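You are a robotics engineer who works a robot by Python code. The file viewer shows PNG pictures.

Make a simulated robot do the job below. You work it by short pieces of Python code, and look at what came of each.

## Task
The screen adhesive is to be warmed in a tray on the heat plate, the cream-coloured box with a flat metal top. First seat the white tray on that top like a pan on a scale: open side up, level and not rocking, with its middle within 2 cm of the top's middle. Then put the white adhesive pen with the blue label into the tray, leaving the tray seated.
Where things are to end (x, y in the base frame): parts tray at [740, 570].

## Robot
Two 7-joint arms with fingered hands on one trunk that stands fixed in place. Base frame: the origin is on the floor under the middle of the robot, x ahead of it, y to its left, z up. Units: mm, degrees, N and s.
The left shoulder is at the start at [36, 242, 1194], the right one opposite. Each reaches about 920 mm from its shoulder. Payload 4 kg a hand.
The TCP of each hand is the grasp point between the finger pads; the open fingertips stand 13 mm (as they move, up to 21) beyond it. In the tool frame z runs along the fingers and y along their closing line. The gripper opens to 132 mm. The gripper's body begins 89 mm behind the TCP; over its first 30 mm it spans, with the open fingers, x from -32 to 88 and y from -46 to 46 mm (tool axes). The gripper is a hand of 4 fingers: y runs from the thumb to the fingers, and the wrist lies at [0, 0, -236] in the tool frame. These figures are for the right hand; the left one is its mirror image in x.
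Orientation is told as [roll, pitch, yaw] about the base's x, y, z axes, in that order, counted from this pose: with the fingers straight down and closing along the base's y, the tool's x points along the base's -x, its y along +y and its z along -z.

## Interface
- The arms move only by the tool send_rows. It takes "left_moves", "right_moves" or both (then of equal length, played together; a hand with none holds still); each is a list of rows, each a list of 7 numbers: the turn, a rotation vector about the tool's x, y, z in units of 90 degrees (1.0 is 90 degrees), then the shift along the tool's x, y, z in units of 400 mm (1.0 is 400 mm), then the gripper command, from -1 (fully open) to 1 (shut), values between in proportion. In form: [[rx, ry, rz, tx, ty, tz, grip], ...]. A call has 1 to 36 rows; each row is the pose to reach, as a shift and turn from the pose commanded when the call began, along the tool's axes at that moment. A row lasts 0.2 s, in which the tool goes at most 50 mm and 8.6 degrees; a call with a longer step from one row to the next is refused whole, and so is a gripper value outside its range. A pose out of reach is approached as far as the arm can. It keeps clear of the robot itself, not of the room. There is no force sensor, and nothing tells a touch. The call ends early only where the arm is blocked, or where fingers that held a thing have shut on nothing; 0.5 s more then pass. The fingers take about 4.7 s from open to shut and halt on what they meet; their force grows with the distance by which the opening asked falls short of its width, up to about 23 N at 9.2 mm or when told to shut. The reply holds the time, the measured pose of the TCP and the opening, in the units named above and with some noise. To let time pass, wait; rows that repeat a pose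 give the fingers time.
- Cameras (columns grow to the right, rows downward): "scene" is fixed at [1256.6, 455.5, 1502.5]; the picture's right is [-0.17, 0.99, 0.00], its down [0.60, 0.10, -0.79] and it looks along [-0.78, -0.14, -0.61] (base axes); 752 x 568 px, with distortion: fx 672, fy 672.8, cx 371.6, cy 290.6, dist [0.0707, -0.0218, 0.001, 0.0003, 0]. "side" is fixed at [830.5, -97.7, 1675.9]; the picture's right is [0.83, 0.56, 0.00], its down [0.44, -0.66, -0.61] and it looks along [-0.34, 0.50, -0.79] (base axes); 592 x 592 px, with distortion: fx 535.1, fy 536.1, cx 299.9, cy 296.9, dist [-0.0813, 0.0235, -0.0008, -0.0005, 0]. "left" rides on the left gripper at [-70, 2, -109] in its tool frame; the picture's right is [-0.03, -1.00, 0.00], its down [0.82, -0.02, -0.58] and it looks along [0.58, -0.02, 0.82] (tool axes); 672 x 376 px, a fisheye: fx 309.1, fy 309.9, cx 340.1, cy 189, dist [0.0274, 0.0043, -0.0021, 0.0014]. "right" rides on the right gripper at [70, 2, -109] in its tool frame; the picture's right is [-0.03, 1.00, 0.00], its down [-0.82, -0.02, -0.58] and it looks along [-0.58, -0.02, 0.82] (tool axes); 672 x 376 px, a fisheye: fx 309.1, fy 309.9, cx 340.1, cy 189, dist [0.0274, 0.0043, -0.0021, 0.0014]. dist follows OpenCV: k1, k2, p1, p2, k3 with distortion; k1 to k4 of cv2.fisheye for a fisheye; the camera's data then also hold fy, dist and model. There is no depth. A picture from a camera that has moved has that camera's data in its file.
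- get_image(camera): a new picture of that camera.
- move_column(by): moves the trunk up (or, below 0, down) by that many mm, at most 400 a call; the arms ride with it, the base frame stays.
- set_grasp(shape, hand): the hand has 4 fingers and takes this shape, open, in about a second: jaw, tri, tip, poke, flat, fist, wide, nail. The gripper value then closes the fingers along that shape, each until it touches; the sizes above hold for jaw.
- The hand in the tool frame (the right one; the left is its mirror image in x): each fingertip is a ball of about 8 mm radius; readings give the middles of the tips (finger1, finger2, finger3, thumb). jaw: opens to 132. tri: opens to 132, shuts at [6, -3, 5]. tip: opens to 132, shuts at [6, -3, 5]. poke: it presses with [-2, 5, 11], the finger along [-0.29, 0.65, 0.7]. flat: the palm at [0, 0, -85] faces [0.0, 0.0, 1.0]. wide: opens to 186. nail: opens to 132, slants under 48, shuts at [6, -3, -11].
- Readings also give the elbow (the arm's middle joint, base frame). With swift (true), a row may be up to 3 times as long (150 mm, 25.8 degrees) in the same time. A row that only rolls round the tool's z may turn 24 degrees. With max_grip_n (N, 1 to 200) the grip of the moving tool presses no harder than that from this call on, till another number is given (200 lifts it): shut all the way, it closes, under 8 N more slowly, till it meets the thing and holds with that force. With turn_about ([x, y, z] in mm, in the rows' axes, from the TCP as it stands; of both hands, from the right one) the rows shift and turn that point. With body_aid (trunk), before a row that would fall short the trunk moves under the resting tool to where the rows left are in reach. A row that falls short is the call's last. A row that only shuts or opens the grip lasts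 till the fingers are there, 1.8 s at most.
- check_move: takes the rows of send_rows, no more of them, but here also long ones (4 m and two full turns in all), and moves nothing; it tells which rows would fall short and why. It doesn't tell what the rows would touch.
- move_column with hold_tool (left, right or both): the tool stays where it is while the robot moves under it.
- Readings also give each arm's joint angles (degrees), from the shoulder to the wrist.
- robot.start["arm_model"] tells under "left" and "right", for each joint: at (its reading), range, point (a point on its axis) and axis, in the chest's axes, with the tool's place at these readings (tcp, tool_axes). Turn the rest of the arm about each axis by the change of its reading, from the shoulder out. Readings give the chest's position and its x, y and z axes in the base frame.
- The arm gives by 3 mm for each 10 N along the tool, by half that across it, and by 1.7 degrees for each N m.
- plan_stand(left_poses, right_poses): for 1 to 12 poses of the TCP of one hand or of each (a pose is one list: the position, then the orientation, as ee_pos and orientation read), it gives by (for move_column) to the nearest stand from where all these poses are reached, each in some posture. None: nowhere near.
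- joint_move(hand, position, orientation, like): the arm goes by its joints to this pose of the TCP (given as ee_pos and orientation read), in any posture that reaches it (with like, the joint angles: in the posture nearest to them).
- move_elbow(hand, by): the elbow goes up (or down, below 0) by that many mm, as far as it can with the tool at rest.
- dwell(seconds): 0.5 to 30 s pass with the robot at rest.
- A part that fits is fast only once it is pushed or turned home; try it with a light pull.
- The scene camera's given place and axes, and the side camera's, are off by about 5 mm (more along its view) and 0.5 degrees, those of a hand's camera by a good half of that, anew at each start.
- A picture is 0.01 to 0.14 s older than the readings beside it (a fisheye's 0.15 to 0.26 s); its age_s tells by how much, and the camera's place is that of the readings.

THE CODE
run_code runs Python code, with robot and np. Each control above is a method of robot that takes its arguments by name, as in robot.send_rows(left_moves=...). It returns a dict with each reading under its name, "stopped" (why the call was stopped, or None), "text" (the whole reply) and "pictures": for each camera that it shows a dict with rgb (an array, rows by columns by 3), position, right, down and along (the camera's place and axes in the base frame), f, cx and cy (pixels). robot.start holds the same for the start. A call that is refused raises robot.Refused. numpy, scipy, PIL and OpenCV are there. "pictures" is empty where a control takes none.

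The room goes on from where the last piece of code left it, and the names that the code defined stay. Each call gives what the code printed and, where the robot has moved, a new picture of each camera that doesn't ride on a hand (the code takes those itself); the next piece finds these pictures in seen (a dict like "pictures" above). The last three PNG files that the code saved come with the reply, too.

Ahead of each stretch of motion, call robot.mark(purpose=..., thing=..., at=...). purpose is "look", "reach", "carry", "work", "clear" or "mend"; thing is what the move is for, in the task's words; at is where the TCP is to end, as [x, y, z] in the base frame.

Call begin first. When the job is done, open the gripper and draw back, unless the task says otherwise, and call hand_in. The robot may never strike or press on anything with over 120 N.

Request:
begin()

```text
The code runs in /workdir/runs/start0.
clock: 0.0
left_ee_pos: [360.6, 456.3, 1090.3]
left_orientation: [-0.1, 0.0, 0.0]
left_opening: 131.9
left_shape: jaw
left_fingertips: [[-18.1, 74.2, 5.1], [18.3, 73.1, 5.1], [18.7, -74.3, 4.7], [-17.7, -74.4, 4.9]]
left_joint angles: [59.2, 83.3, -29.3, 116.8, -81.0, 115.3, -56.5]
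left_elbow: [97.3, 590.9, 1184.1]
right_ee_pos: [470.5, 22.9, 1174.3]
right_orientation: [-0.1, 0.0, 0.2]
right_opening: 131.9
right_shape: jaw
right_fingertips: [[17.2, 74.8, 6.0], [-17.3, 74.8, 5.2], [-17.5, -74.4, 4.8], [17.2, -74.3, 5.7]]
right_joint angles: [104.0, 7.3, -67.0, 82.2, 97.8, -115.2, -11.3]
right_elbow: [383.4, -261.1, 1267.0]
trunk travel left (down, up): [-421.0, 335.0]
chest position: [17.1, -0.3, 1192.8]
chest axes: [[0.998, 0.0004, -0.0632], [-0.0004, 1.0, -0.0001], [0.0632, 0.0001, 0.998]]
at 0 s; pictures: scene, side
```

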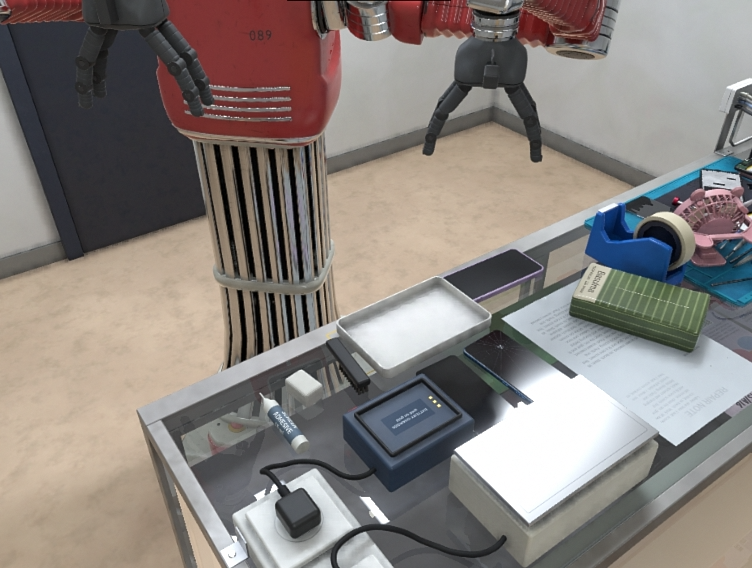

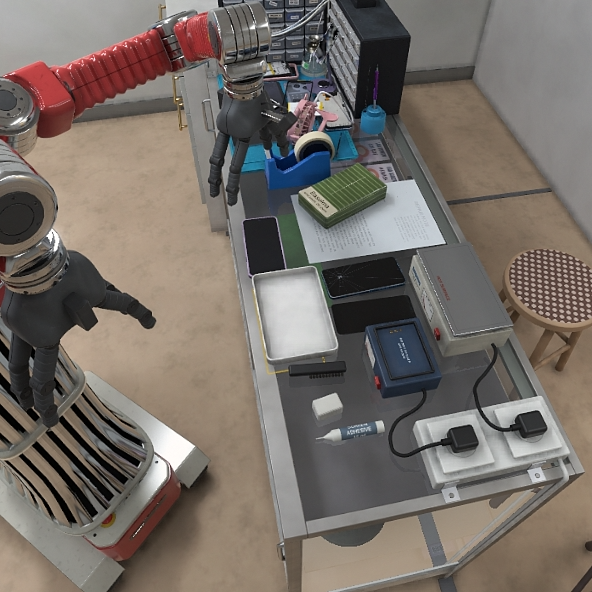

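```python
import cv2, json
from PIL import Image
s=robot.start
print(s.keys())
for k,v in s['pictures'].items():
    print(k,{a:b for a,b in v.items() if a!='rgb'})
print(s['arm_model'])
def save(name,rgb,box=None,sc=1):
    im=Image.fromarray(np.asarray(rgb).astype('uint8'))
    if box: im=im.crop(box)
    if sc!=1: im=im.resize((int(im.width*sc),int(im.height*sc)),Image.BICUBIC)
    im.save(name)
save('sc.png',s['pictures']['scene']['rgb'],(230,230,690,568),3)
save('sd.png',s['pictures']['side']['rgb'],(220,200,540,480),4)
L=robot.get_image(camera='left')
print(L.keys())
print({a:b for a,b in L['pictures']['left'].items() if a!='rgb'})
save('l.png',L['pictures']['left']['rgb'],None,2)
```

```text
dict_keys(['stopped', 'text', 'clock', 'left_ee_pos', 'left_orientation', 'left_opening', 'left_shape', 'left_fingertips', 'left_joint angles', 'left_elbow', 'right_ee_pos', 'right_orientation', 'right_opening', 'right_shape', 'right_fingertips', 'right_joint angles', 'right_elbow', 'trunk travel left (down, up)', 'chest position', 'chest axes', 'pictures', 'arm_model'])
scene {'position': array([1256.6,  455.5, 1502.5]), 'right': array([-0.171 ,  0.9853,  0.    ]), 'down': array([ 0.6007,  0.1042, -0.7927]), 'along': array([-0.781 , -0.1355, -0.6096]), 'f': 672.0, 'cx': 371.6, 'cy': 290.6, 'fy': 672.8, 'dist': array([ 0.0707, -0.0218,  0.001 ,  0.0003,  0.    ]), 'model': 'radial', 'age_s': 0.104}
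right {'position': array([ 401. ,   23.7, 1282.7]), 'right': array([ 0.0256,  0.9997, -0.0011]), 'down': array([ 0.8163, -0.0203,  0.5773]), 'along': array([ 0.5771, -0.0157, -0.8165]), 'f': 309.1, 'cx': 340.1, 'cy': 189.0, 'fy': 309.9, 'dist': array([ 0.0274,  0.0043, -0.0021,  0.0014]), 'model': 'fisheye', 'age_s': 0.235}
left {'position': array([ 431.3,  457.4, 1199.3]), 'right': array([ 0.0266, -0.9997, -0.0025]), 'down': array([-0.8156, -0.0232,  0.5782]), 'along': array([-0.5781, -0.0135, -0.8159]), 'f': 309.1, 'cx': 340.1, 'cy': 189.0, 'fy': 309.9, 'dist': array([ 0.0274,  0.0043, -0.0021,  0.0014]), 'model': 'fisheye', 'age_s': 0.234}
side {'position': array([ 830.5,  -97.7, 1675.9]), 'right': array([0.8295, 0.5585, 0.    ]), 'down': array([ 0.4437, -0.659 , -0.6072]), 'along': array([-0.3392,  0.5037, -0.7945]), 'f': 535.1, 'cx': 299.9, 'cy': 296.9, 'fy': 536.1, 'dist': array([-0.0813,  0.0235, -0.0008, -0.0005,  0.    ]), 'model': 'radial', 'age_s': 0.068}
{'left': {'at': [59.22, 83.28, -29.34, 116.81, -81.0, 115.26, -56.49], 'range': [[-66.0, 170.0], [-23.0, 147.0], [-147.0, 147.0], [2.0, 144.0], [-164.0, 164.0], [-115.0, 115.0], [-172.0, 172.0]], 'point': [[19.0, 170.3, 1.5], [19.0, 242.3, 1.5], [29.6, 347.7, -4.9], [81.2, 591.7, -4.2], [171.7, 566.1, 50.6], [332.8, 455.4, 155.7], [336.3, 455.4, 100.8]], 'axis': [[0.0, -1.0, -0.0001], [0.5111, -0.0001, 0.8595], [-0.1005, -0.9931, 0.0597], [0.4936, -0.1019, -0.8637], [-0.7257, 0.4991, -0.4736], [0.5506, 0.834, 0.0351], [-0.0634, -0.0002, 0.998]], 'slides': [False, False, False, False, False, False, False], 'tcp': [347.8, 455.4, -80.2], 'tool_axes': [[-0.998, -0.0004, -0.0634], [-0.0004, 1.0, 0.0002], [0.0634, 0.0002, -0.998]]}, 'right': {'at': [103.98, 7.35, -67.02, 82.21, 97.78, -115.2, -11.32], 'range': [[-66.0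, 170.0], [-23.0, 147.0], [-147.0, 147.0], [2.0, 144.0], [-164.0, 164.0], [-115.0, 115.0], [-172.0, 172.0]], 'point': [[19.0, -170.5, 1.5], [19.0, -242.5, 1.4], [121.0, -256.0, 26.9], [359.8, -259.5, 99.0], [404.8, -174.6, 150.2], [438.0, 22.3, 247.0], [441.5, 22.3, 192.1]], 'axis': [[0.0, -1.0, -0.0001], [0.2423, 0.0001, -0.9702], [0.9622, -0.1279, 0.2403], [-0.2716, -0.3873, 0.8811], [0.1498, 0.8873, 0.4362], [0.9787, -0.1958, 0.0621], [0.0633, 0.0, -0.998]], 'slides': [False, False, False, False, False, False, False], 'tcp': [453.0, 22.4, 11.1], 'tool_axes': [[-0.998, -0.0006, -0.0633], [-0.0006, 1.0, 0.0], [0.0633, 0.0, -0.998]]}}
dict_keys(['stopped', 'text', 'taken', 'pictures'])
{'position': array([ 431.3,  457.4, 1199.3]), 'right': array([ 0.0266, -0.9997, -0.0025]), 'down': array([-0.8156, -0.0232,  0.5782]), 'along': array([-0.5781, -0.0135, -0.8159]), 'f': 309.1, 'cx': 340.1, 'cy': 189.0, 'fy': 309.9, 'dist': array([ 0.0274,  0.0043, -0.0021,  0.0014]), 'model': 'fisheye', 'age_s': 0.234}
at 0 s; pictures: sc.png, sd.png, l.png
```

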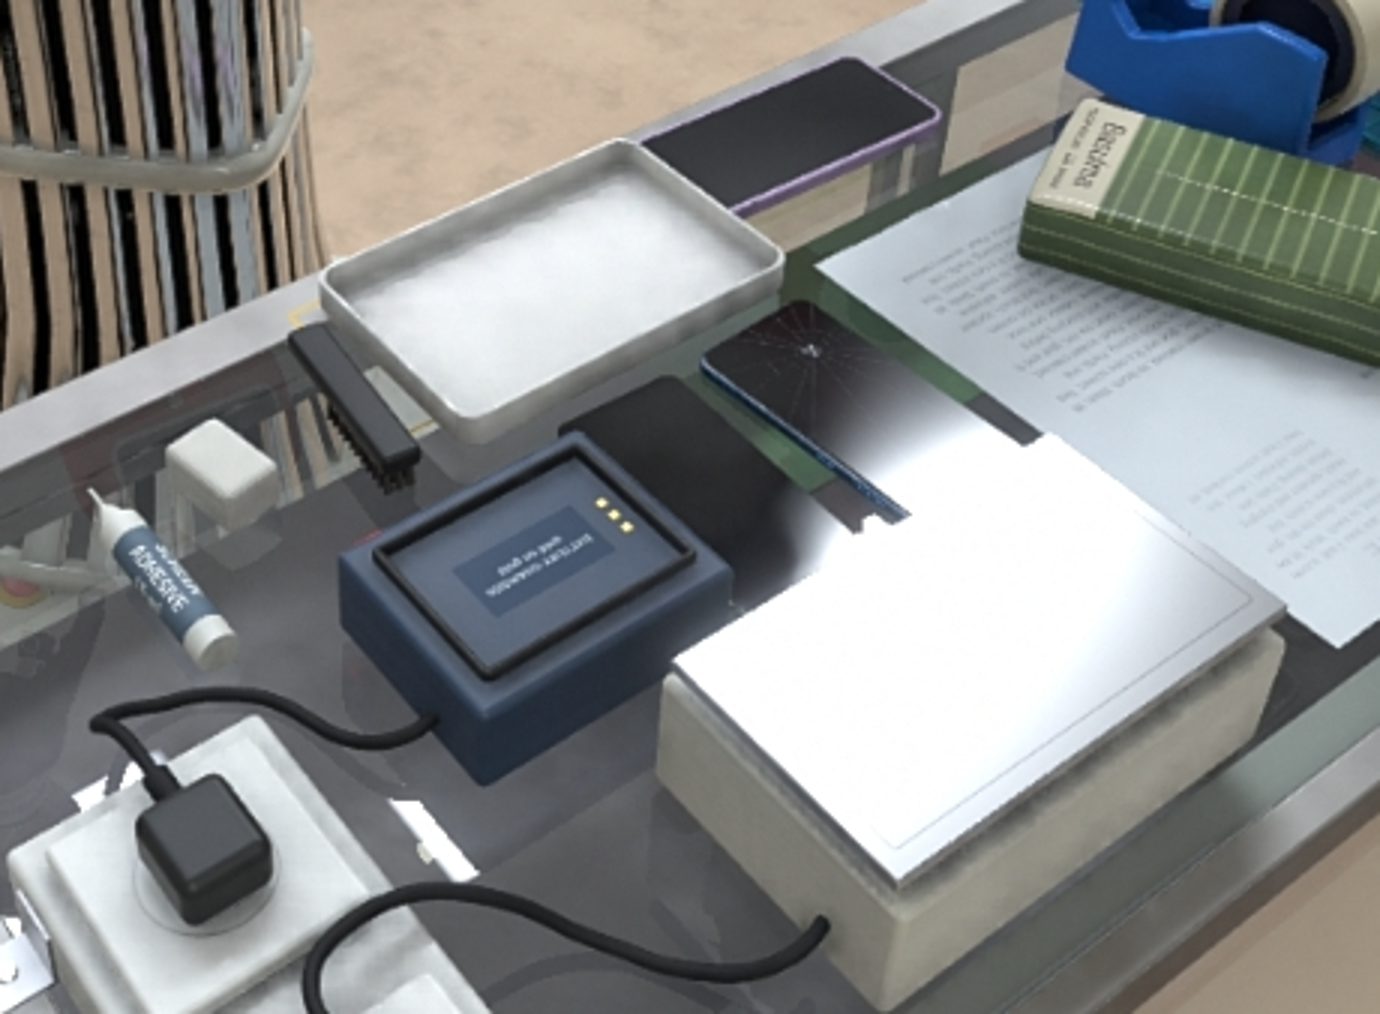

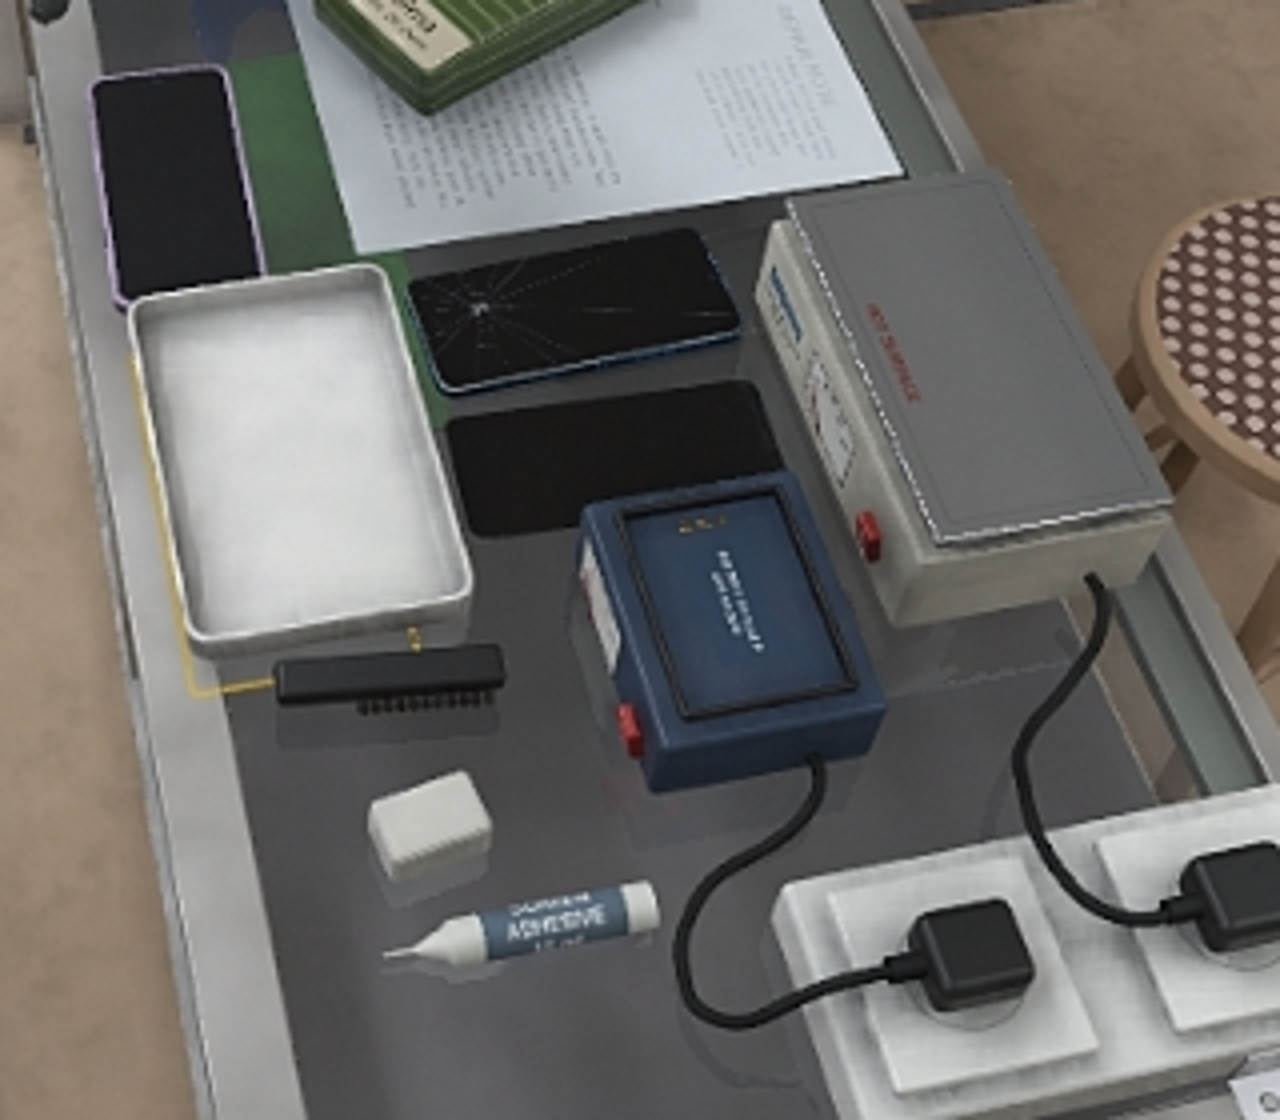

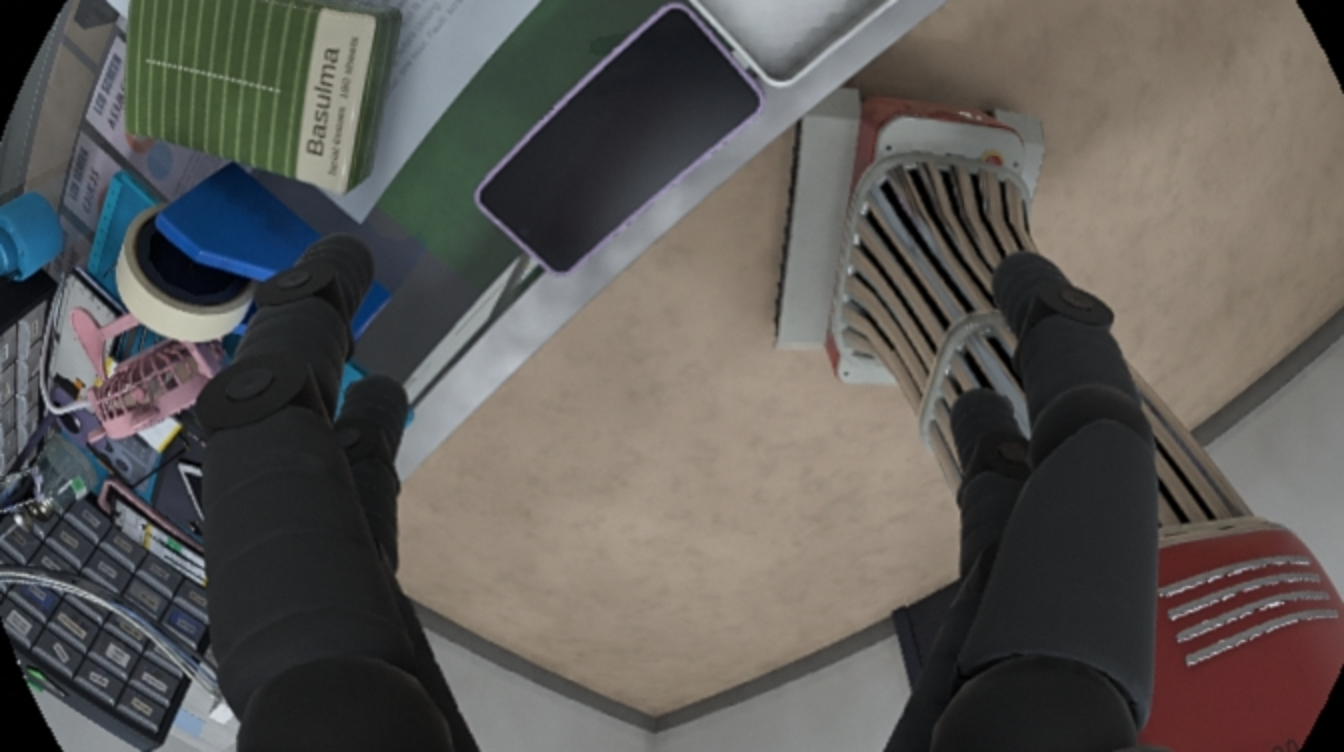

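```python
from scipy.spatial.transform import Rotation as Rot
from scipy.optimize import least_squares
def K(c): return np.array([[c['f'],0,c['cx']],[0,c['fy'],c['cy']],[0,0,1.]])
def Rm(c):
    R=np.array([c['right'],c['down'],c['along']],float)
    u,_,vt=np.linalg.svd(R); return u@vt
def ray(c,uv):
    p=np.array(uv,float).reshape(1,1,2)
    if c['model']=='fisheye': n=cv2.fisheye.undistortPoints(p,K(c),np.array(c['dist'],float))
    else: n=cv2.undistortPoints(p,K(c),np.array(c['dist'],float))
    d=Rm(c).T@np.array([n[0,0,0],n[0,0,1],1.]); return d/np.linalg.norm(d)
def proj(c,P):
    P=np.atleast_2d(np.array(P,float)); Q=(P-c['position'])@Rm(c).T
    if c['model']=='fisheye': uv,_=cv2.fisheye.projectPoints(Q.reshape(-1,1,3),np.zeros(3),np.zeros(3),K(c),np.array(c['dist'],float))
    else: uv,_=cv2.projectPoints(Q.reshape(-1,1,3),np.zeros(3),np.zeros(3),K(c),np.array(c['dist'],float))
    return uv.reshape(-1,2)
def tri(obs):
    A=np.zeros((3,3));b=np.zeros(3)
    for c,uv in obs:
        d=ray(c,uv);M=np.eye(3)-np.outer(d,d);A+=M;b+=M@c['position']
    P=np.linalg.solve(A,b)
    e=[np.linalg.norm(np.cross(P-c['position'],ray(c,uv))) for c,uv in obs]
    return P,e
def onz(c,uv,z):
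    d=ray(c,uv);return c['position']+d*(z-c['position'][2])/d[2]
np.set_printoptions(precision=1,suppress=True)
SC=s['pictures']['scene'];SD=s['pictures']['side'];L0=s['pictures']['left'];R0=s['pictures']['right']
def a(u,v):return ((u+.5)/3-.5+230,(v+.5)/3-.5+230)
def b(u,v):return ((u+.5)/4-.5+220,(v+.5)/4-.5+200)
pts={'plate1':(a(672,662),b(937,541)),'plate2':(a(898,878),b(1171,502)),'plate3':(a(1287,606),b(999,168)),'plate4':(a(1052,434),b(787,200)),
'pentip':(a(91,489),b(385,955)),'penend':(a(217,652),b(656,906)),'crack':(a(811,350),b(480,309)),
'papercorner':(a(815,264),b(357,252)),'paper2':(a(1338,647),b(904,175)),'yellow':(a(291,317),b(194,693)),
'tray1':(a(324,278),b(198,640)),'tray2':(a(468,417),b(467,591)),'tray3':(a(781,258),b(379,268)),'tray4':(a(622,141),b(132,304)),
'boxbottom':(a(657,770),b(897,626))}
for k,(p,q) in pts.items():
    print(k,*tri([(SC,p),(SD,q)]))
save('r.png',R0['rgb'],None,2)
```

```text
plate1 [770.3 462.4 916.3] [np.float64(0.7246165440859664), np.float64(0.7246165440859816)]
plate2 [846.8 540.  916.4] [np.float64(1.0335379193838217), np.float64(1.0335379193838732)]
plate3 [705.3 682.4 916.9] [np.float64(0.8145446772481441), np.float64(0.8145446772480891)]
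plate4 [627.9 604.9 916.2] [np.float64(0.7345359532034831), np.float64(0.73453595320375)]
pentip [660.6 201.5 846.6] [np.float64(0.6942460134783857), np.float64(0.6942460134782515)]
penend [742.5 280.5 850.1] [np.float64(0.344686867333022), np.float64(0.3446868673330381)]
crack [514.5 514.5 846.8] [np.float64(0.02212748504677522), np.float64(0.022127485046811658)]
papercorner [439.6 516.1 839.7] [np.float64(0.568608907455679), np.float64(0.5686089074555769)]
paper2 [651.4 728.8 839.2] [np.float64(1.3597289424793966), np.float64(1.3597289424791552)]
yellow [521.2 260.5 836.3] [np.float64(1.2443020040307795), np.float64(1.2443020040307242)]
tray1 [513.5 275.5 856.5] [np.float64(0.09754553532091914), np.float64(0.0975455353208342)]
tray2 [600.2 361.6 859.3] [np.float64(0.6943684253975028), np.float64(0.6943684253974088)]
tray3 [464.7 497.5 861.5] [np.float64(0.5241213981508326), np.float64(0.5241213981509165)]
tray4 [375.3 410.8 858.5] [np.float64(1.362349896473634), np.float64(1.3623498964737875)]
boxbottom [768.1 460.6 848.9] [np.float64(0.25652702468375616), np.float64(0.2565270246837875)]
at 0 s; pictures: r.png
```

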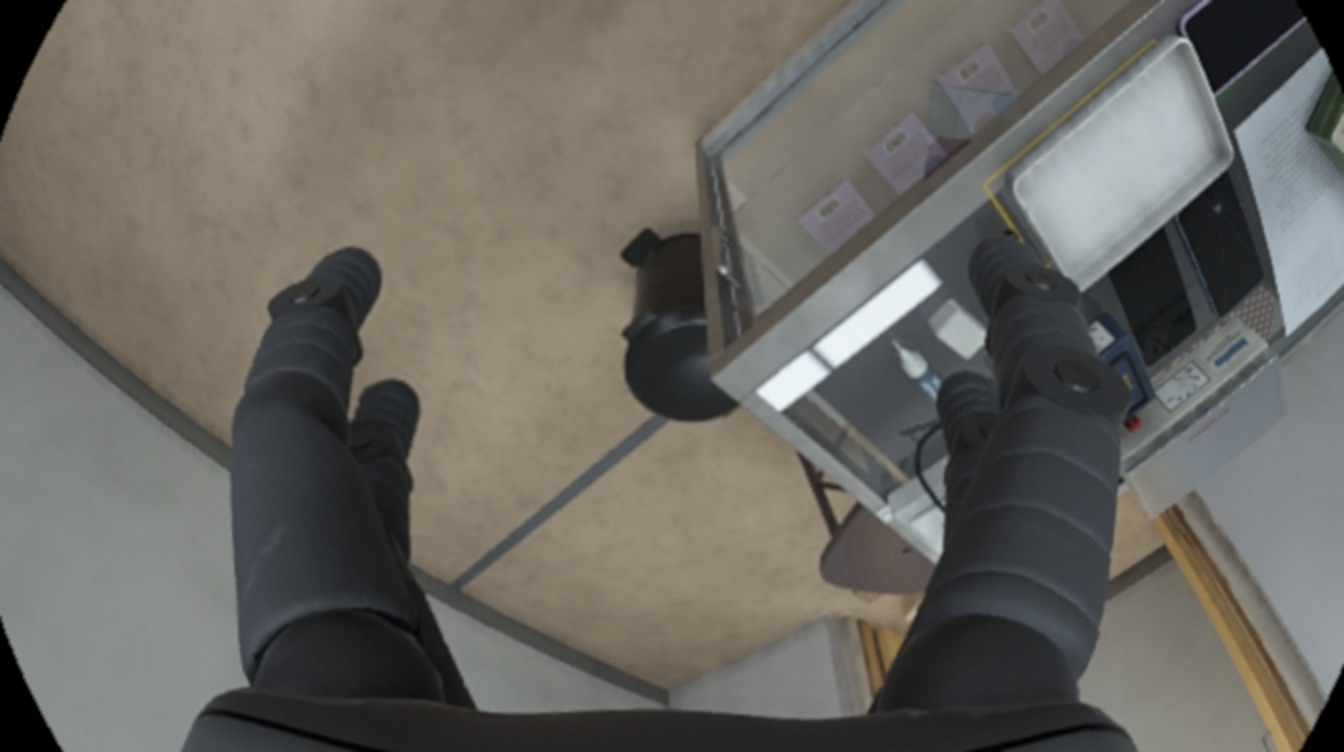

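```python
def ortho(c,z,x0,x1,y0,y1,res=0.5,ang=45):
    # table frame: u along 45deg, v along 135deg
    us=np.arange(x0,x1,res);vs=np.arange(y1,y0,-res)
    U,V=np.meshgrid(us,vs);ca,sa=np.cos(np.radians(ang)),np.sin(np.radians(ang))
    P=np.stack([U*ca-V*sa,U*sa+V*ca,np.full_like(U,z)],-1).reshape(-1,3)
    uv=proj(c,P).reshape(*U.shape,2).astype('float32')
    return cv2.remap(np.asarray(c['rgb']).astype('uint8'),uv[...,0],uv[...,1],cv2.INTER_CUBIC)
def grid(im,x0,x1,y0,y1,res,step=50):
    im=im.copy();ov=im.copy()
    for u in np.arange(np.ceil(x0/step)*step,x1,step):
        X=int((u-x0)/res);cv2.line(ov,(X,0),(X,im.shape[0]),(255,0,0),1);cv2.putText(im,str(int(u)),(X+2,12),0,.4,(255,255,0))
    for v in np.arange(np.ceil(y0/step)*step,y1,step):
        Y=int((y1-v)/res);cv2.line(ov,(0,Y),(im.shape[1],Y),(255,0,0),1);cv2.putText(im,str(int(v)),(2,Y-2),0,.4,(255,255,0))
    return cv2.addWeighted(im,.75,ov,.25,0)
bx=(500,850,-400,200)
ims=[grid(ortho(c,840,*bx,res=.7),*bx,.7) for c in (SC,SD,R0)]
save('o.png',np.hstack(ims))
for nm,l in {'tray':[[488,386,856,0,0,45]],'plate':[[738,572,934,0,0,45]],'plate-135':[[738,572,934,0,0,-135]],'both':[[488,386,856,0,0,45],[738,572,934,0,0,45],[738,572,980,0,0,45]],'pen':[[710,250,850,0,0,45]],'pen2':[[710,250,850,0,0,-45]]}.items():
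    for h in ('left','right'):
        try:
            r=robot.plan_stand(**{h+'_poses':l});print(nm,h,r['text'])
        except Exception as e: print(nm,h,e)
```

```text
tray left by: 0.0
tray right by: None
plate left by: None
plate right by: None
plate-135 left by: None
plate-135 right by: None
both left by: None
both right by: None
pen left by: -300.0
pen right by: None
pen2 left by: -300.0
pen2 right by: None
at 0 s; pictures: scene, side, o.png
```

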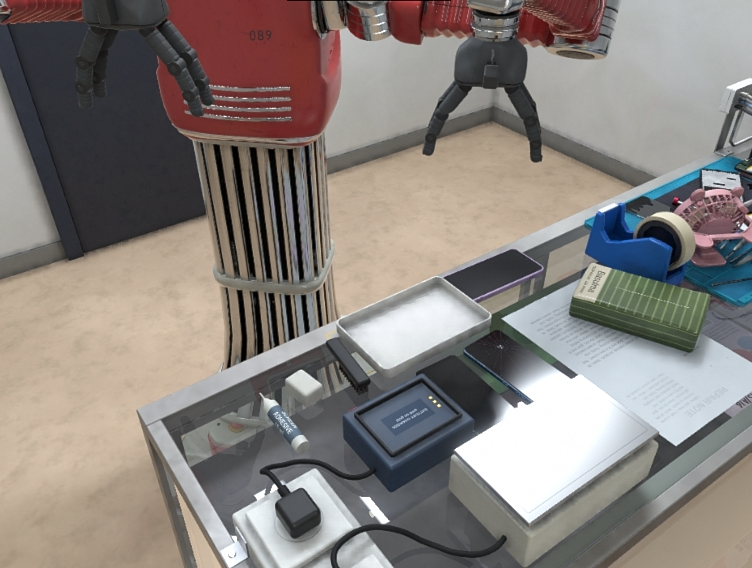

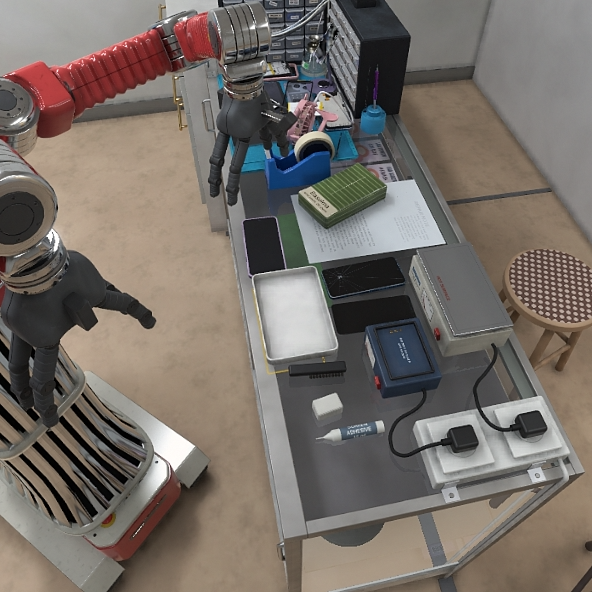

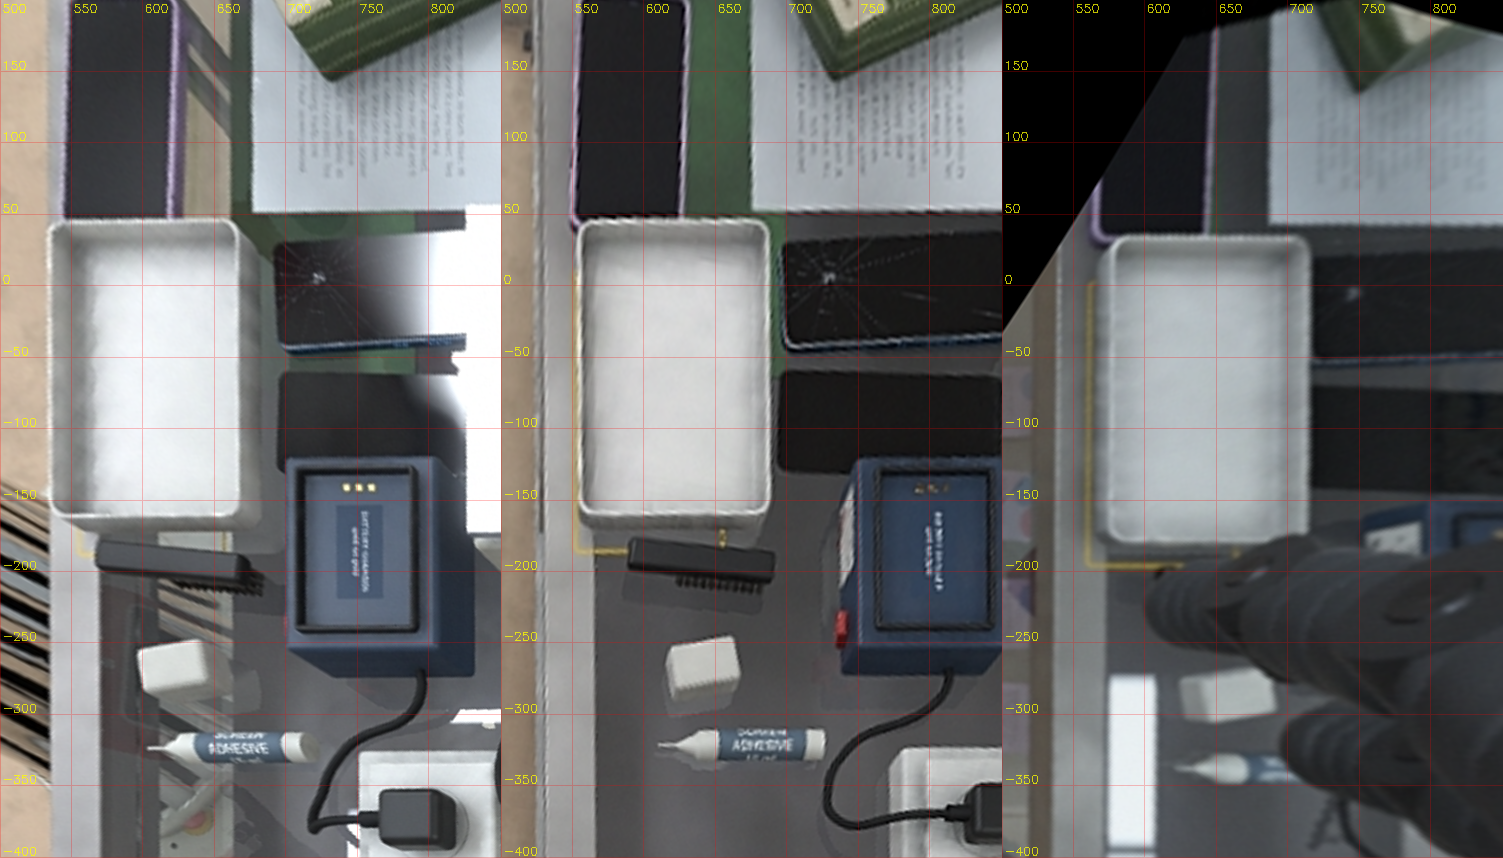

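```python
import time
RB=np.diag([-1.,1,-1])
def o2R(o): return Rot.from_euler('xyz',o,degrees=True).as_matrix()@RB
def R2o(R): return Rot.from_matrix(R@RB).as_euler('xyz',degrees=True)
def rot(ax,deg):
    ax=np.array(ax,float);return Rot.from_rotvec(ax/np.linalg.norm(ax)*np.radians(deg)).as_matrix()
AM=s['arm_model']['left']
P=np.array(AM['point']);print(np.linalg.norm(P[3]-P[1]),np.linalg.norm(P[5]-P[3]),np.linalg.norm(np.array(AM['tcp'])-P[5]))
def fk(q,AM=AM):
    R=np.eye(3);t=np.zeros(3);pts=[]
    for i in range(7):
        p=np.array(AM['point'][i]);pts.append(R@p+t)
        Ri=rot(AM['axis'][i],q[i]-AM['at'][i]);ti=p-Ri@p
        t=R@ti+t;R=R@Ri
    return R@np.array(AM['tcp'])+t,R@np.array(AM['tool_axes']).T,np.array(pts)
for e in (2,10,20,30,40,50):
    q=list(AM['at']);q[3]=e;p=fk(q)[2];print(e,np.linalg.norm(p[5]-p[1]))
def ps(poses,h='left'):
    return robot.plan_stand(**{h+'_poses':[[float(x) for x in list(p)+list(R2o(R))] for p,R in poses]})['by']
t=time.time()
for x in range(640,860,20):
    print(x,[ps([((x,242,z),o2R([0,0,0]))]) for z in (750,850,934,1000)])
print(time.time()-t)
for tilt in (10,15,20,25,30,35,40,45):
    R=rot([np.sin(np.radians(25)),-np.cos(np.radians(25)),0],tilt)@o2R([0,0,45])
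    R2=rot([1,-1,0],tilt)@o2R([0,0,45])
    R3=rot([-1,-1,0],tilt)@o2R([0,0,45])
    print(tilt,R[:,2]*10,ps([((738,572,934),R)]),R2[:,2]*10,ps([((738,572,934),R2)]),R3[:,2]*10,ps([((738,572,934),R3)]))
```

```text
354.93899475825424 327.79301395850405 236.3764159132632
2 680.9050393631385
10 682.7280250760749
20 680.3372194761163
30 672.7769546435259
40 660.105053828329
50 642.4184656390444
640 [-300.0, -300.0, -100.0, 0.0]
660 [-400.0, -300.0, -100.0, 0.0]
680 [-400.0, -300.0, -100.0, 0.0]
700 [-400.0, -300.0, -200.0, None]
720 [-400.0, -300.0, None, None]
740 [-400.0, None, None, None]
760 [-400.0, None, None, None]
780 [None, None, None, None]
800 [None, None, None, None]
820 [None, None, None, None]
840 [None, None, None, None]
5.232825994491577
10 [ 1.6  0.7 -9.8] None [ 1.2  1.2 -9.8] None [ 1.2 -1.2 -9.8] None
15 [ 2.3  1.1 -9.7] None [ 1.8  1.8 -9.7] None [ 1.8 -1.8 -9.7] None
20 [ 3.1  1.4 -9.4] None [ 2.4  2.4 -9.4] None [ 2.4 -2.4 -9.4] None
25 [ 3.8  1.8 -9.1] None [ 3.   3.  -9.1] None [ 3.  -3.  -9.1] None
30 [ 4.5  2.1 -8.7] -200.0 [ 3.5  3.5 -8.7] -200.0 [ 3.5 -3.5 -8.7] None
35 [ 5.2  2.4 -8.2] -200.0 [ 4.1  4.1 -8.2] -200.0 [ 4.1 -4.1 -8.2] None
40 [ 5.8  2.7 -7.7] -200.0 [ 4.5  4.5 -7.7] -200.0 [ 4.5 -4.5 -7.7] None
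45 [ 6.4  3.  -7.1] -200.0 [ 5.   5.  -7.1] -200.0 [ 5.  -5.  -7.1] None
at 0 s; pictures: scene, side
```

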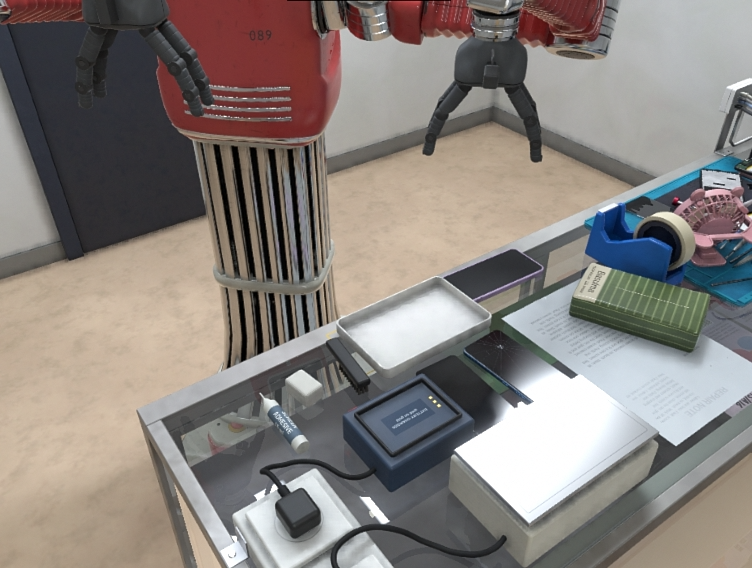

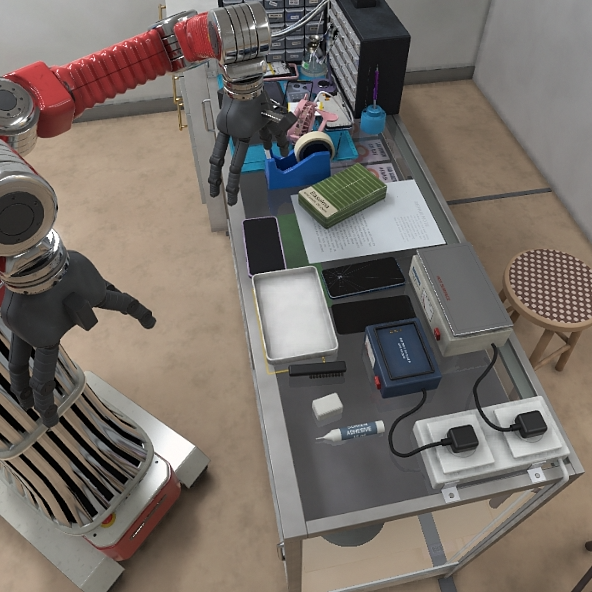

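```python
U=np.array([1,1,0])/2**.5;V=np.array([-1,1,0])/2**.5;Z=np.array([0,0,1.])
def uv(u,v,z): return U*u+V*v+Z*z
def touv(P): P=np.array(P);return np.array([P@U,P@V,P@Z]).T
def row(p0,R0_,p,R,g):
    return [float(x) for x in list(Rot.from_matrix(R0_.T@R).as_rotvec()/(np.pi/2))+list(R0_.T@(np.array(p)-p0)/400)+[g]]
p_now=np.array(s['left_ee_pos']);R_now=o2R(s['left_orientation'])
for yaw in (-45,135):
  for tilt in (8,12,15,20):
    R=rot([1,-1,0],tilt)@o2R([0,0,yaw])
    poses=[uv(553,-60,950),uv(553,-60,853),uv(553,-60,960),uv(862,-117,960),uv(862,-117,928)]
    try:
        r=robot.check_move(left_moves=[row(p_now,R_now,p,R,0) for p in poses]);print(yaw,tilt,r['text'])
    except Exception as e: print(e)
```

```text
-45 8 every row is in reach
left fingertips at the last pose, as now bent (base frame): [[756.0, 566.0, 934.0], [730.0, 591.0, 934.0], [627.0, 488.0, 914.0], [652.0, 462.0, 914.0]]
-45 12 every row is in reach
left fingertips at the last pose, as now bent (base frame): [[756.0, 566.0, 940.0], [730.0, 591.0, 940.0], [628.0, 489.0, 909.0], [653.0, 463.0, 909.0]]
-45 15 every row is in reach
left fingertips at the last pose, as now bent (base frame): [[755.0, 565.0, 943.0], [730.0, 591.0, 943.0], [629.0, 490.0, 905.0], [654.0, 464.0, 905.0]]
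-45 20 every row is in reach
left fingertips at the last pose, as now bent (base frame): [[754.0, 564.0, 950.0], [729.0, 590.0, 950.0], [630.0, 491.0, 899.0], [656.0, 466.0, 899.0]]
135 8 every row is in reach
left fingertips at the last pose, as now bent (base frame): [[627.0, 488.0, 914.0], [652.0, 462.0, 914.0], [756.0, 566.0, 934.0], [730.0, 591.0, 934.0]]
135 12 every row is in reach
left fingertips at the last pose, as now bent (base frame): [[628.0, 489.0, 909.0], [653.0, 463.0, 909.0], [756.0, 566.0, 940.0], [730.0, 591.0, 940.0]]
135 15 every row is in reach
left fingertips at the last pose, as now bent (base frame): [[629.0, 490.0, 905.0], [654.0, 464.0, 905.0], [755.0, 565.0, 943.0], [730.0, 591.0, 943.0]]
135 20 every row is in reach
left fingertips at the last pose, as now bent (base frame): [[630.0, 491.0, 899.0], [656.0, 466.0, 899.0], [754.0, 564.0, 950.0], [729.0, 590.0, 950.0]]
at 0 s; pictures: scene, side
```

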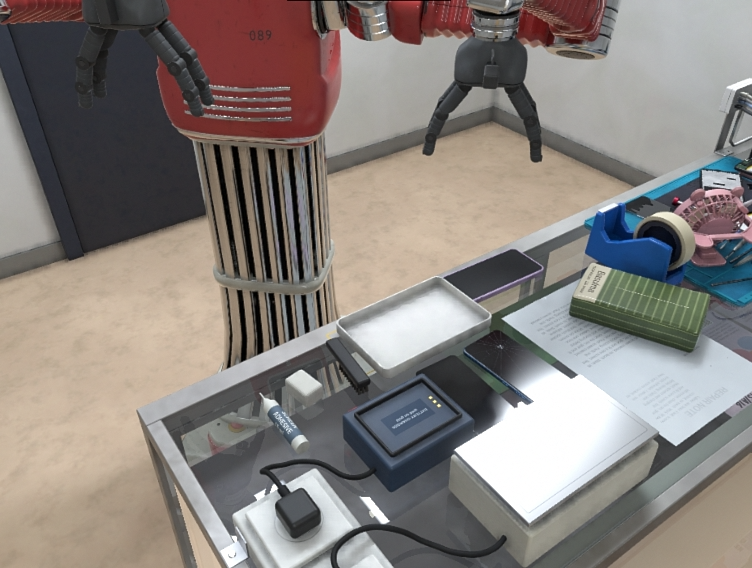

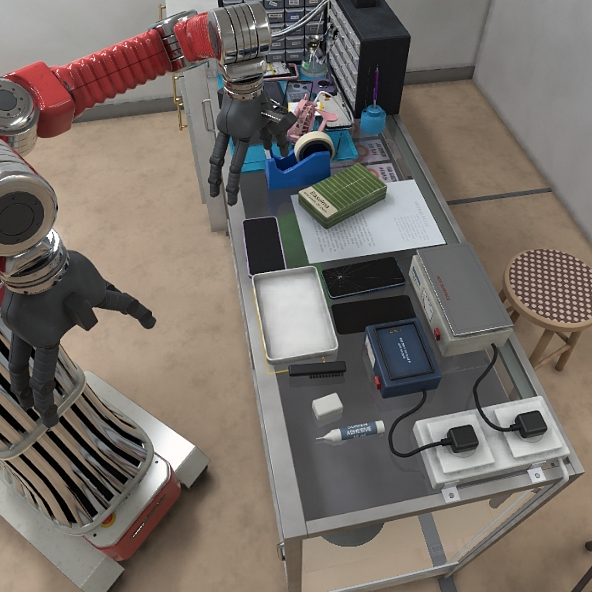

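```python
def chk(poses,p0=None,R0_=None):
    p0=p_now if p0 is None else p0;R0_=R_now if R0_ is None else R0_
    try:
        r=robot.check_move(left_moves=[row(p0,R0_,p,R,0) for p,R in poses]);return r['text'].split('left fingertips')[0].strip()
    except Exception as e: return str(e)
for tilt in (0,3,5):
    R=rot([1,-1,0],tilt)@o2R([0,0,-45]);print('traypl',tilt,chk([(uv(862,-117,928),R)]))
for tu,tv in ((0,0),(3,0),(0,5),(3,5),(0,10),(5,5),(3,10)):
    R=rot(-V,tu)@rot(-U,tv)@o2R([0,0,45]);print('pick',tu,tv,R[:,2]*100,chk([(uv(678,-322,920),R),(uv(678,-322,856),R)]))
for u,v in ((895,-100),(905,-110),(926,-117)):
  for tilt in (10,13,16,20,24):
    R=rot(-V,tilt)@o2R([0,0,-45]);print('place',u,v,tilt,chk([(uv(u,v,990),R),(uv(u,v,938),R)]))
```

```text
traypl 0 left hand would fall short: row 1 (row 1: the arm is stretched; short by 35.0 mm and 4.0 degrees; no clear posture reaches the last pose from here; it does with the tool turned by [21.0, -21.0, 0.0] degrees about the base axes; with body_aid the robot looks for a place from which the rows are in reach)
traypl 3 left hand would fall short: row 1 (row 1: the arm is stretched; short by 23.0 mm and 3.0 degrees; the last pose is in reach with the trunk moved by -150.0 mm; with body_aid the robot looks for a place from which the rows are in reach)
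traypl 5 left hand would fall short: row 1 (row 1: the arm is stretched; short by 14.0 mm and 1.0 degrees; the last pose is in reach with the trunk moved by -100.0 mm; with body_aid the robot looks for a place from which the rows are in reach)
pick 0 0 [   0.    0. -100.] every row is in reach
pick 3 0 [  3.7   3.7 -99.9] every row is in reach
pick 0 5 [  6.2  -6.2 -99.6] every row is in reach
pick 3 5 [  9.8  -2.5 -99.5] every row is in reach
pick 0 10 [ 12.3 -12.3 -98.5] every row is in reach
pick 5 5 [ 12.3  -0.  -99.2] every row is in reach
pick 3 10 [ 15.9  -8.6 -98.3] every row is in reach
place 895 -100 10 left hand would fall short: row 1, 2 (row 1: the arm is stretched; short by 21.0 mm and 3.0 degrees; the last pose is in reach with the trunk moved by -150.0 mm; with body_aid the robot looks for a place from which the rows are in reach)
place 895 -100 13 left hand would fall short: row 1, 2 (row 1: the arm is stretched; short by 7.0 mm and 1.0 degrees; the last pose is in reach with the trunk moved by -50.0 mm; with body_aid the robot looks for a place from which the rows are in reach)
place 895 -100 16 every row is in reach
place 895 -100 20 every row is in reach
place 895 -100 24 every row is in reach
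place 905 -110 10 left hand would fall short: row 1, 2 (row 1: the arm is stretched; short by 36.0 mm and 4.0 degrees; no clear posture reaches the last pose from here; it does with the tool turned by [21.0, -21.0, 0.0] degrees about the base axes; with body_aid the robot looks for a place from which the rows are in reach)
place 905 -110 13 left hand would fall short: row 1, 2 (row 1: the arm is stretched; short by 23.0 mm and 3.0 degrees; the last pose is in reach with the trunk moved by -200.0 mm; with body_aid the robot looks for a place from which the rows are in reach)
place 905 -110 16 left hand would fall short: row 1, 2 (row 1: the arm is stretched; short by 10.0 mm and 1.0 degrees; the last pose is in reach with the trunk moved by -50.0 mm; with body_aid the robot looks for a place from which the rows are in reach)
place 905 -110 20 every row is in reach
place 905 -110 24 every row is in reach
place 926 -117 10 left hand would fall short: row 1, 2 (row 1: the arm is stretched; short by 62.0 mm and 7.0 degrees; no clear posture reaches the last pose from here; with body_aid the robot looks for a place from which the rows are in reach)
place 926 -117 13 left hand would fall short: row 1, 2 (row 1: the arm is stretched; short by 50.0 mm and 5.0 degrees; no clear posture reaches the last pose from here; it does with the tool turned by [21.0, -21.0, 0.0] degrees about the base axes; with body_aid the robot looks for a place from which the rows are in reach)
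place 926 -117 16 left hand would fall short: row 1, 2 (row 1: the arm is stretched; short by 38.0 mm and 4.0 degrees; no clear posture reaches the last pose from here; it does with the tool turned by [21.0, -21.0, 0.0] degrees about the base axes; with body_aid the robot looks for a place from which the rows are in reach)
place 926 -117 20 left hand would fall short: row 1, 2 (row 1: the arm is stretched; short by 20.0 mm and 2.0 degrees; the last pose is in reach with the trunk moved by -100.0 mm; with body_aid the robot looks for a place from which the rows are in reach)
place 926 -117 24 every row is in reach
at 0 s; pictures: scene, side
```

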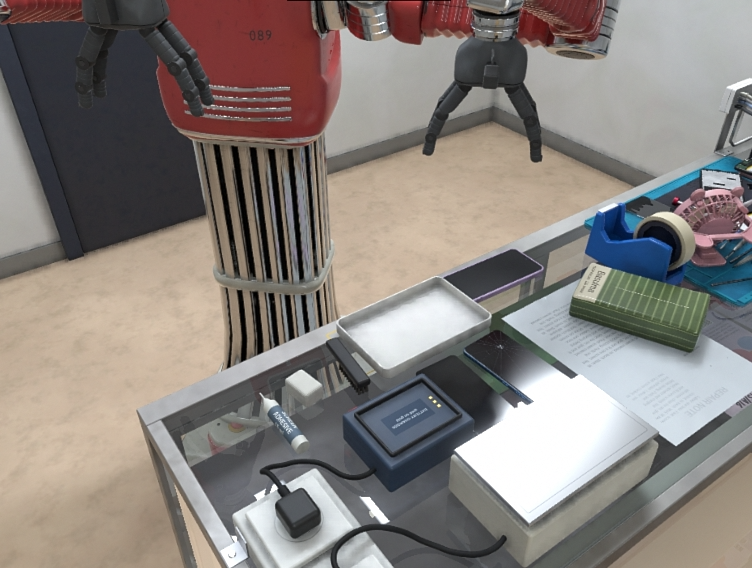

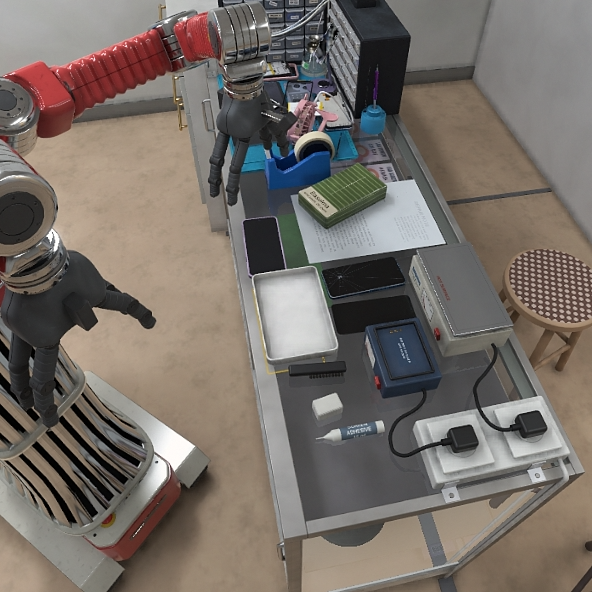

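```python
def shot(cam,n=5):
    ps_=[robot.get_image(camera=cam)['pictures'][cam] for _ in range(n)]
    c=dict(ps_[-1]);c['rgb']=np.mean([np.asarray(p['rgb'],float) for p in ps_],0)
    for k in ('position','right','down','along'): c[k]=np.mean([p[k] for p in ps_],0)
    return c
SC,SD,L0,R0=[shot(c) for c in ('scene','side','left','right')]
print(L0['position'],R0['position'])
def tiles(items,name,half=14,sc=10,cols=5,gamma=1.0):
    T=[]
    for lab,c,p in items:
        x,y=int(round(p[0])),int(round(p[1]))
        n=(2*half)*sc
        xs=x-half+np.arange(n)/sc;ys=y-half+np.arange(n)/sc
        X,Y=np.meshgrid(xs,ys)
        im=cv2.remap(np.asarray(c['rgb'],'float32'),X.astype('float32'),Y.astype('float32'),cv2.INTER_CUBIC)
        lo,hi=im.min(),im.max();im=(np.clip((im-lo)/(hi-lo+1e-6),0,1)**gamma*255).astype('uint8').copy()
        cx,cy=int(round((p[0]-x+half)*sc)),int(round((p[1]-y+half)*sc))
        cv2.circle(im,(cx,cy),2,(255,0,0),-1)
        cv2.putText(im,lab,(3,14),0,.5,(0,255,0));cv2.rectangle(im,(0,0),(n-1,n-1),(0,0,255),1)
        T.append(im)
    while len(T)%cols: T.append(np.zeros_like(T[0]))
    save(name,np.vstack([np.hstack(T[i:i+cols]) for i in range(0,len(T),cols)]))
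def tipsW(r,h='left'):
    return np.array(r[h+'_ee_pos'])+np.array(r[h+'_fingertips'])@o2R(r[h+'_orientation']).T
def over(c,name,box,sc,pts=(),lines=(),balls=(),gamma=1.0):
    x0,y0,x1,y1=box
    X,Y=np.meshgrid(x0+np.arange(int((x1-x0)*sc))/sc,y0+np.arange(int((y1-y0)*sc))/sc)
    im=cv2.remap(np.asarray(c['rgb'],'float32'),X.astype('float32'),Y.astype('float32'),cv2.INTER_CUBIC)
    im=(np.clip(im/255,0,1)**gamma*255).astype('uint8').copy()
    f=lambda P:((proj(c,P)-[x0,y0])*sc)
    for P in pts: cv2.circle(im,tuple(np.round(f(P)[0]).astype(int)),2,(255,0,0),-1)
    for L_ in lines: cv2.polylines(im,[np.round(f(L_)*16).astype('int32')],False,(255,0,0),1,cv2.LINE_AA,4)
    for P in balls:
        d=P-c['position'];d/=np.linalg.norm(d);e1=np.cross(d,[.1,.2,1]);e1/=np.linalg.norm(e1);e2=np.cross(d,e1)
        t=np.linspace(0,2*np.pi,40);cv2.polylines(im,[np.round(f(P+8*(np.outer(np.cos(t),e1)+np.outer(np.sin(t),e2)))*16).astype('int32')],False,(0,255,0),1,cv2.LINE_AA,4)
    if name: save(name,im)
    return im
tp=np.vstack([tipsW(s),tipsW(s,'right')])
i1=over(SC,None,(405,120,565,180),8,balls=tp,gamma=.6);i2=over(SC,None,(65,70,225,130),8,balls=tp,gamma=.6)
save('a.png',np.vstack([i1,i2]))
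i1=over(SD,None,(195,120,315,220),6,balls=tp,gamma=.6);i2=over(SD,None,(0,290,180,440),4,balls=tp,gamma=.6)
save('b.png',np.hstack([i1,i2]))
i1=over(L0,None,(130,100,560,240),3,balls=tp[:4],gamma=.6);i2=over(R0,None,(130,100,560,240),3,balls=tp[4:],gamma=.6)
save('c.png',np.vstack([i1,i2]))
```

```text
[ 431.3  457.4 1199.3] [ 401.    23.7 1282.7]
at 0 s; pictures: a.png, b.png, c.png
```

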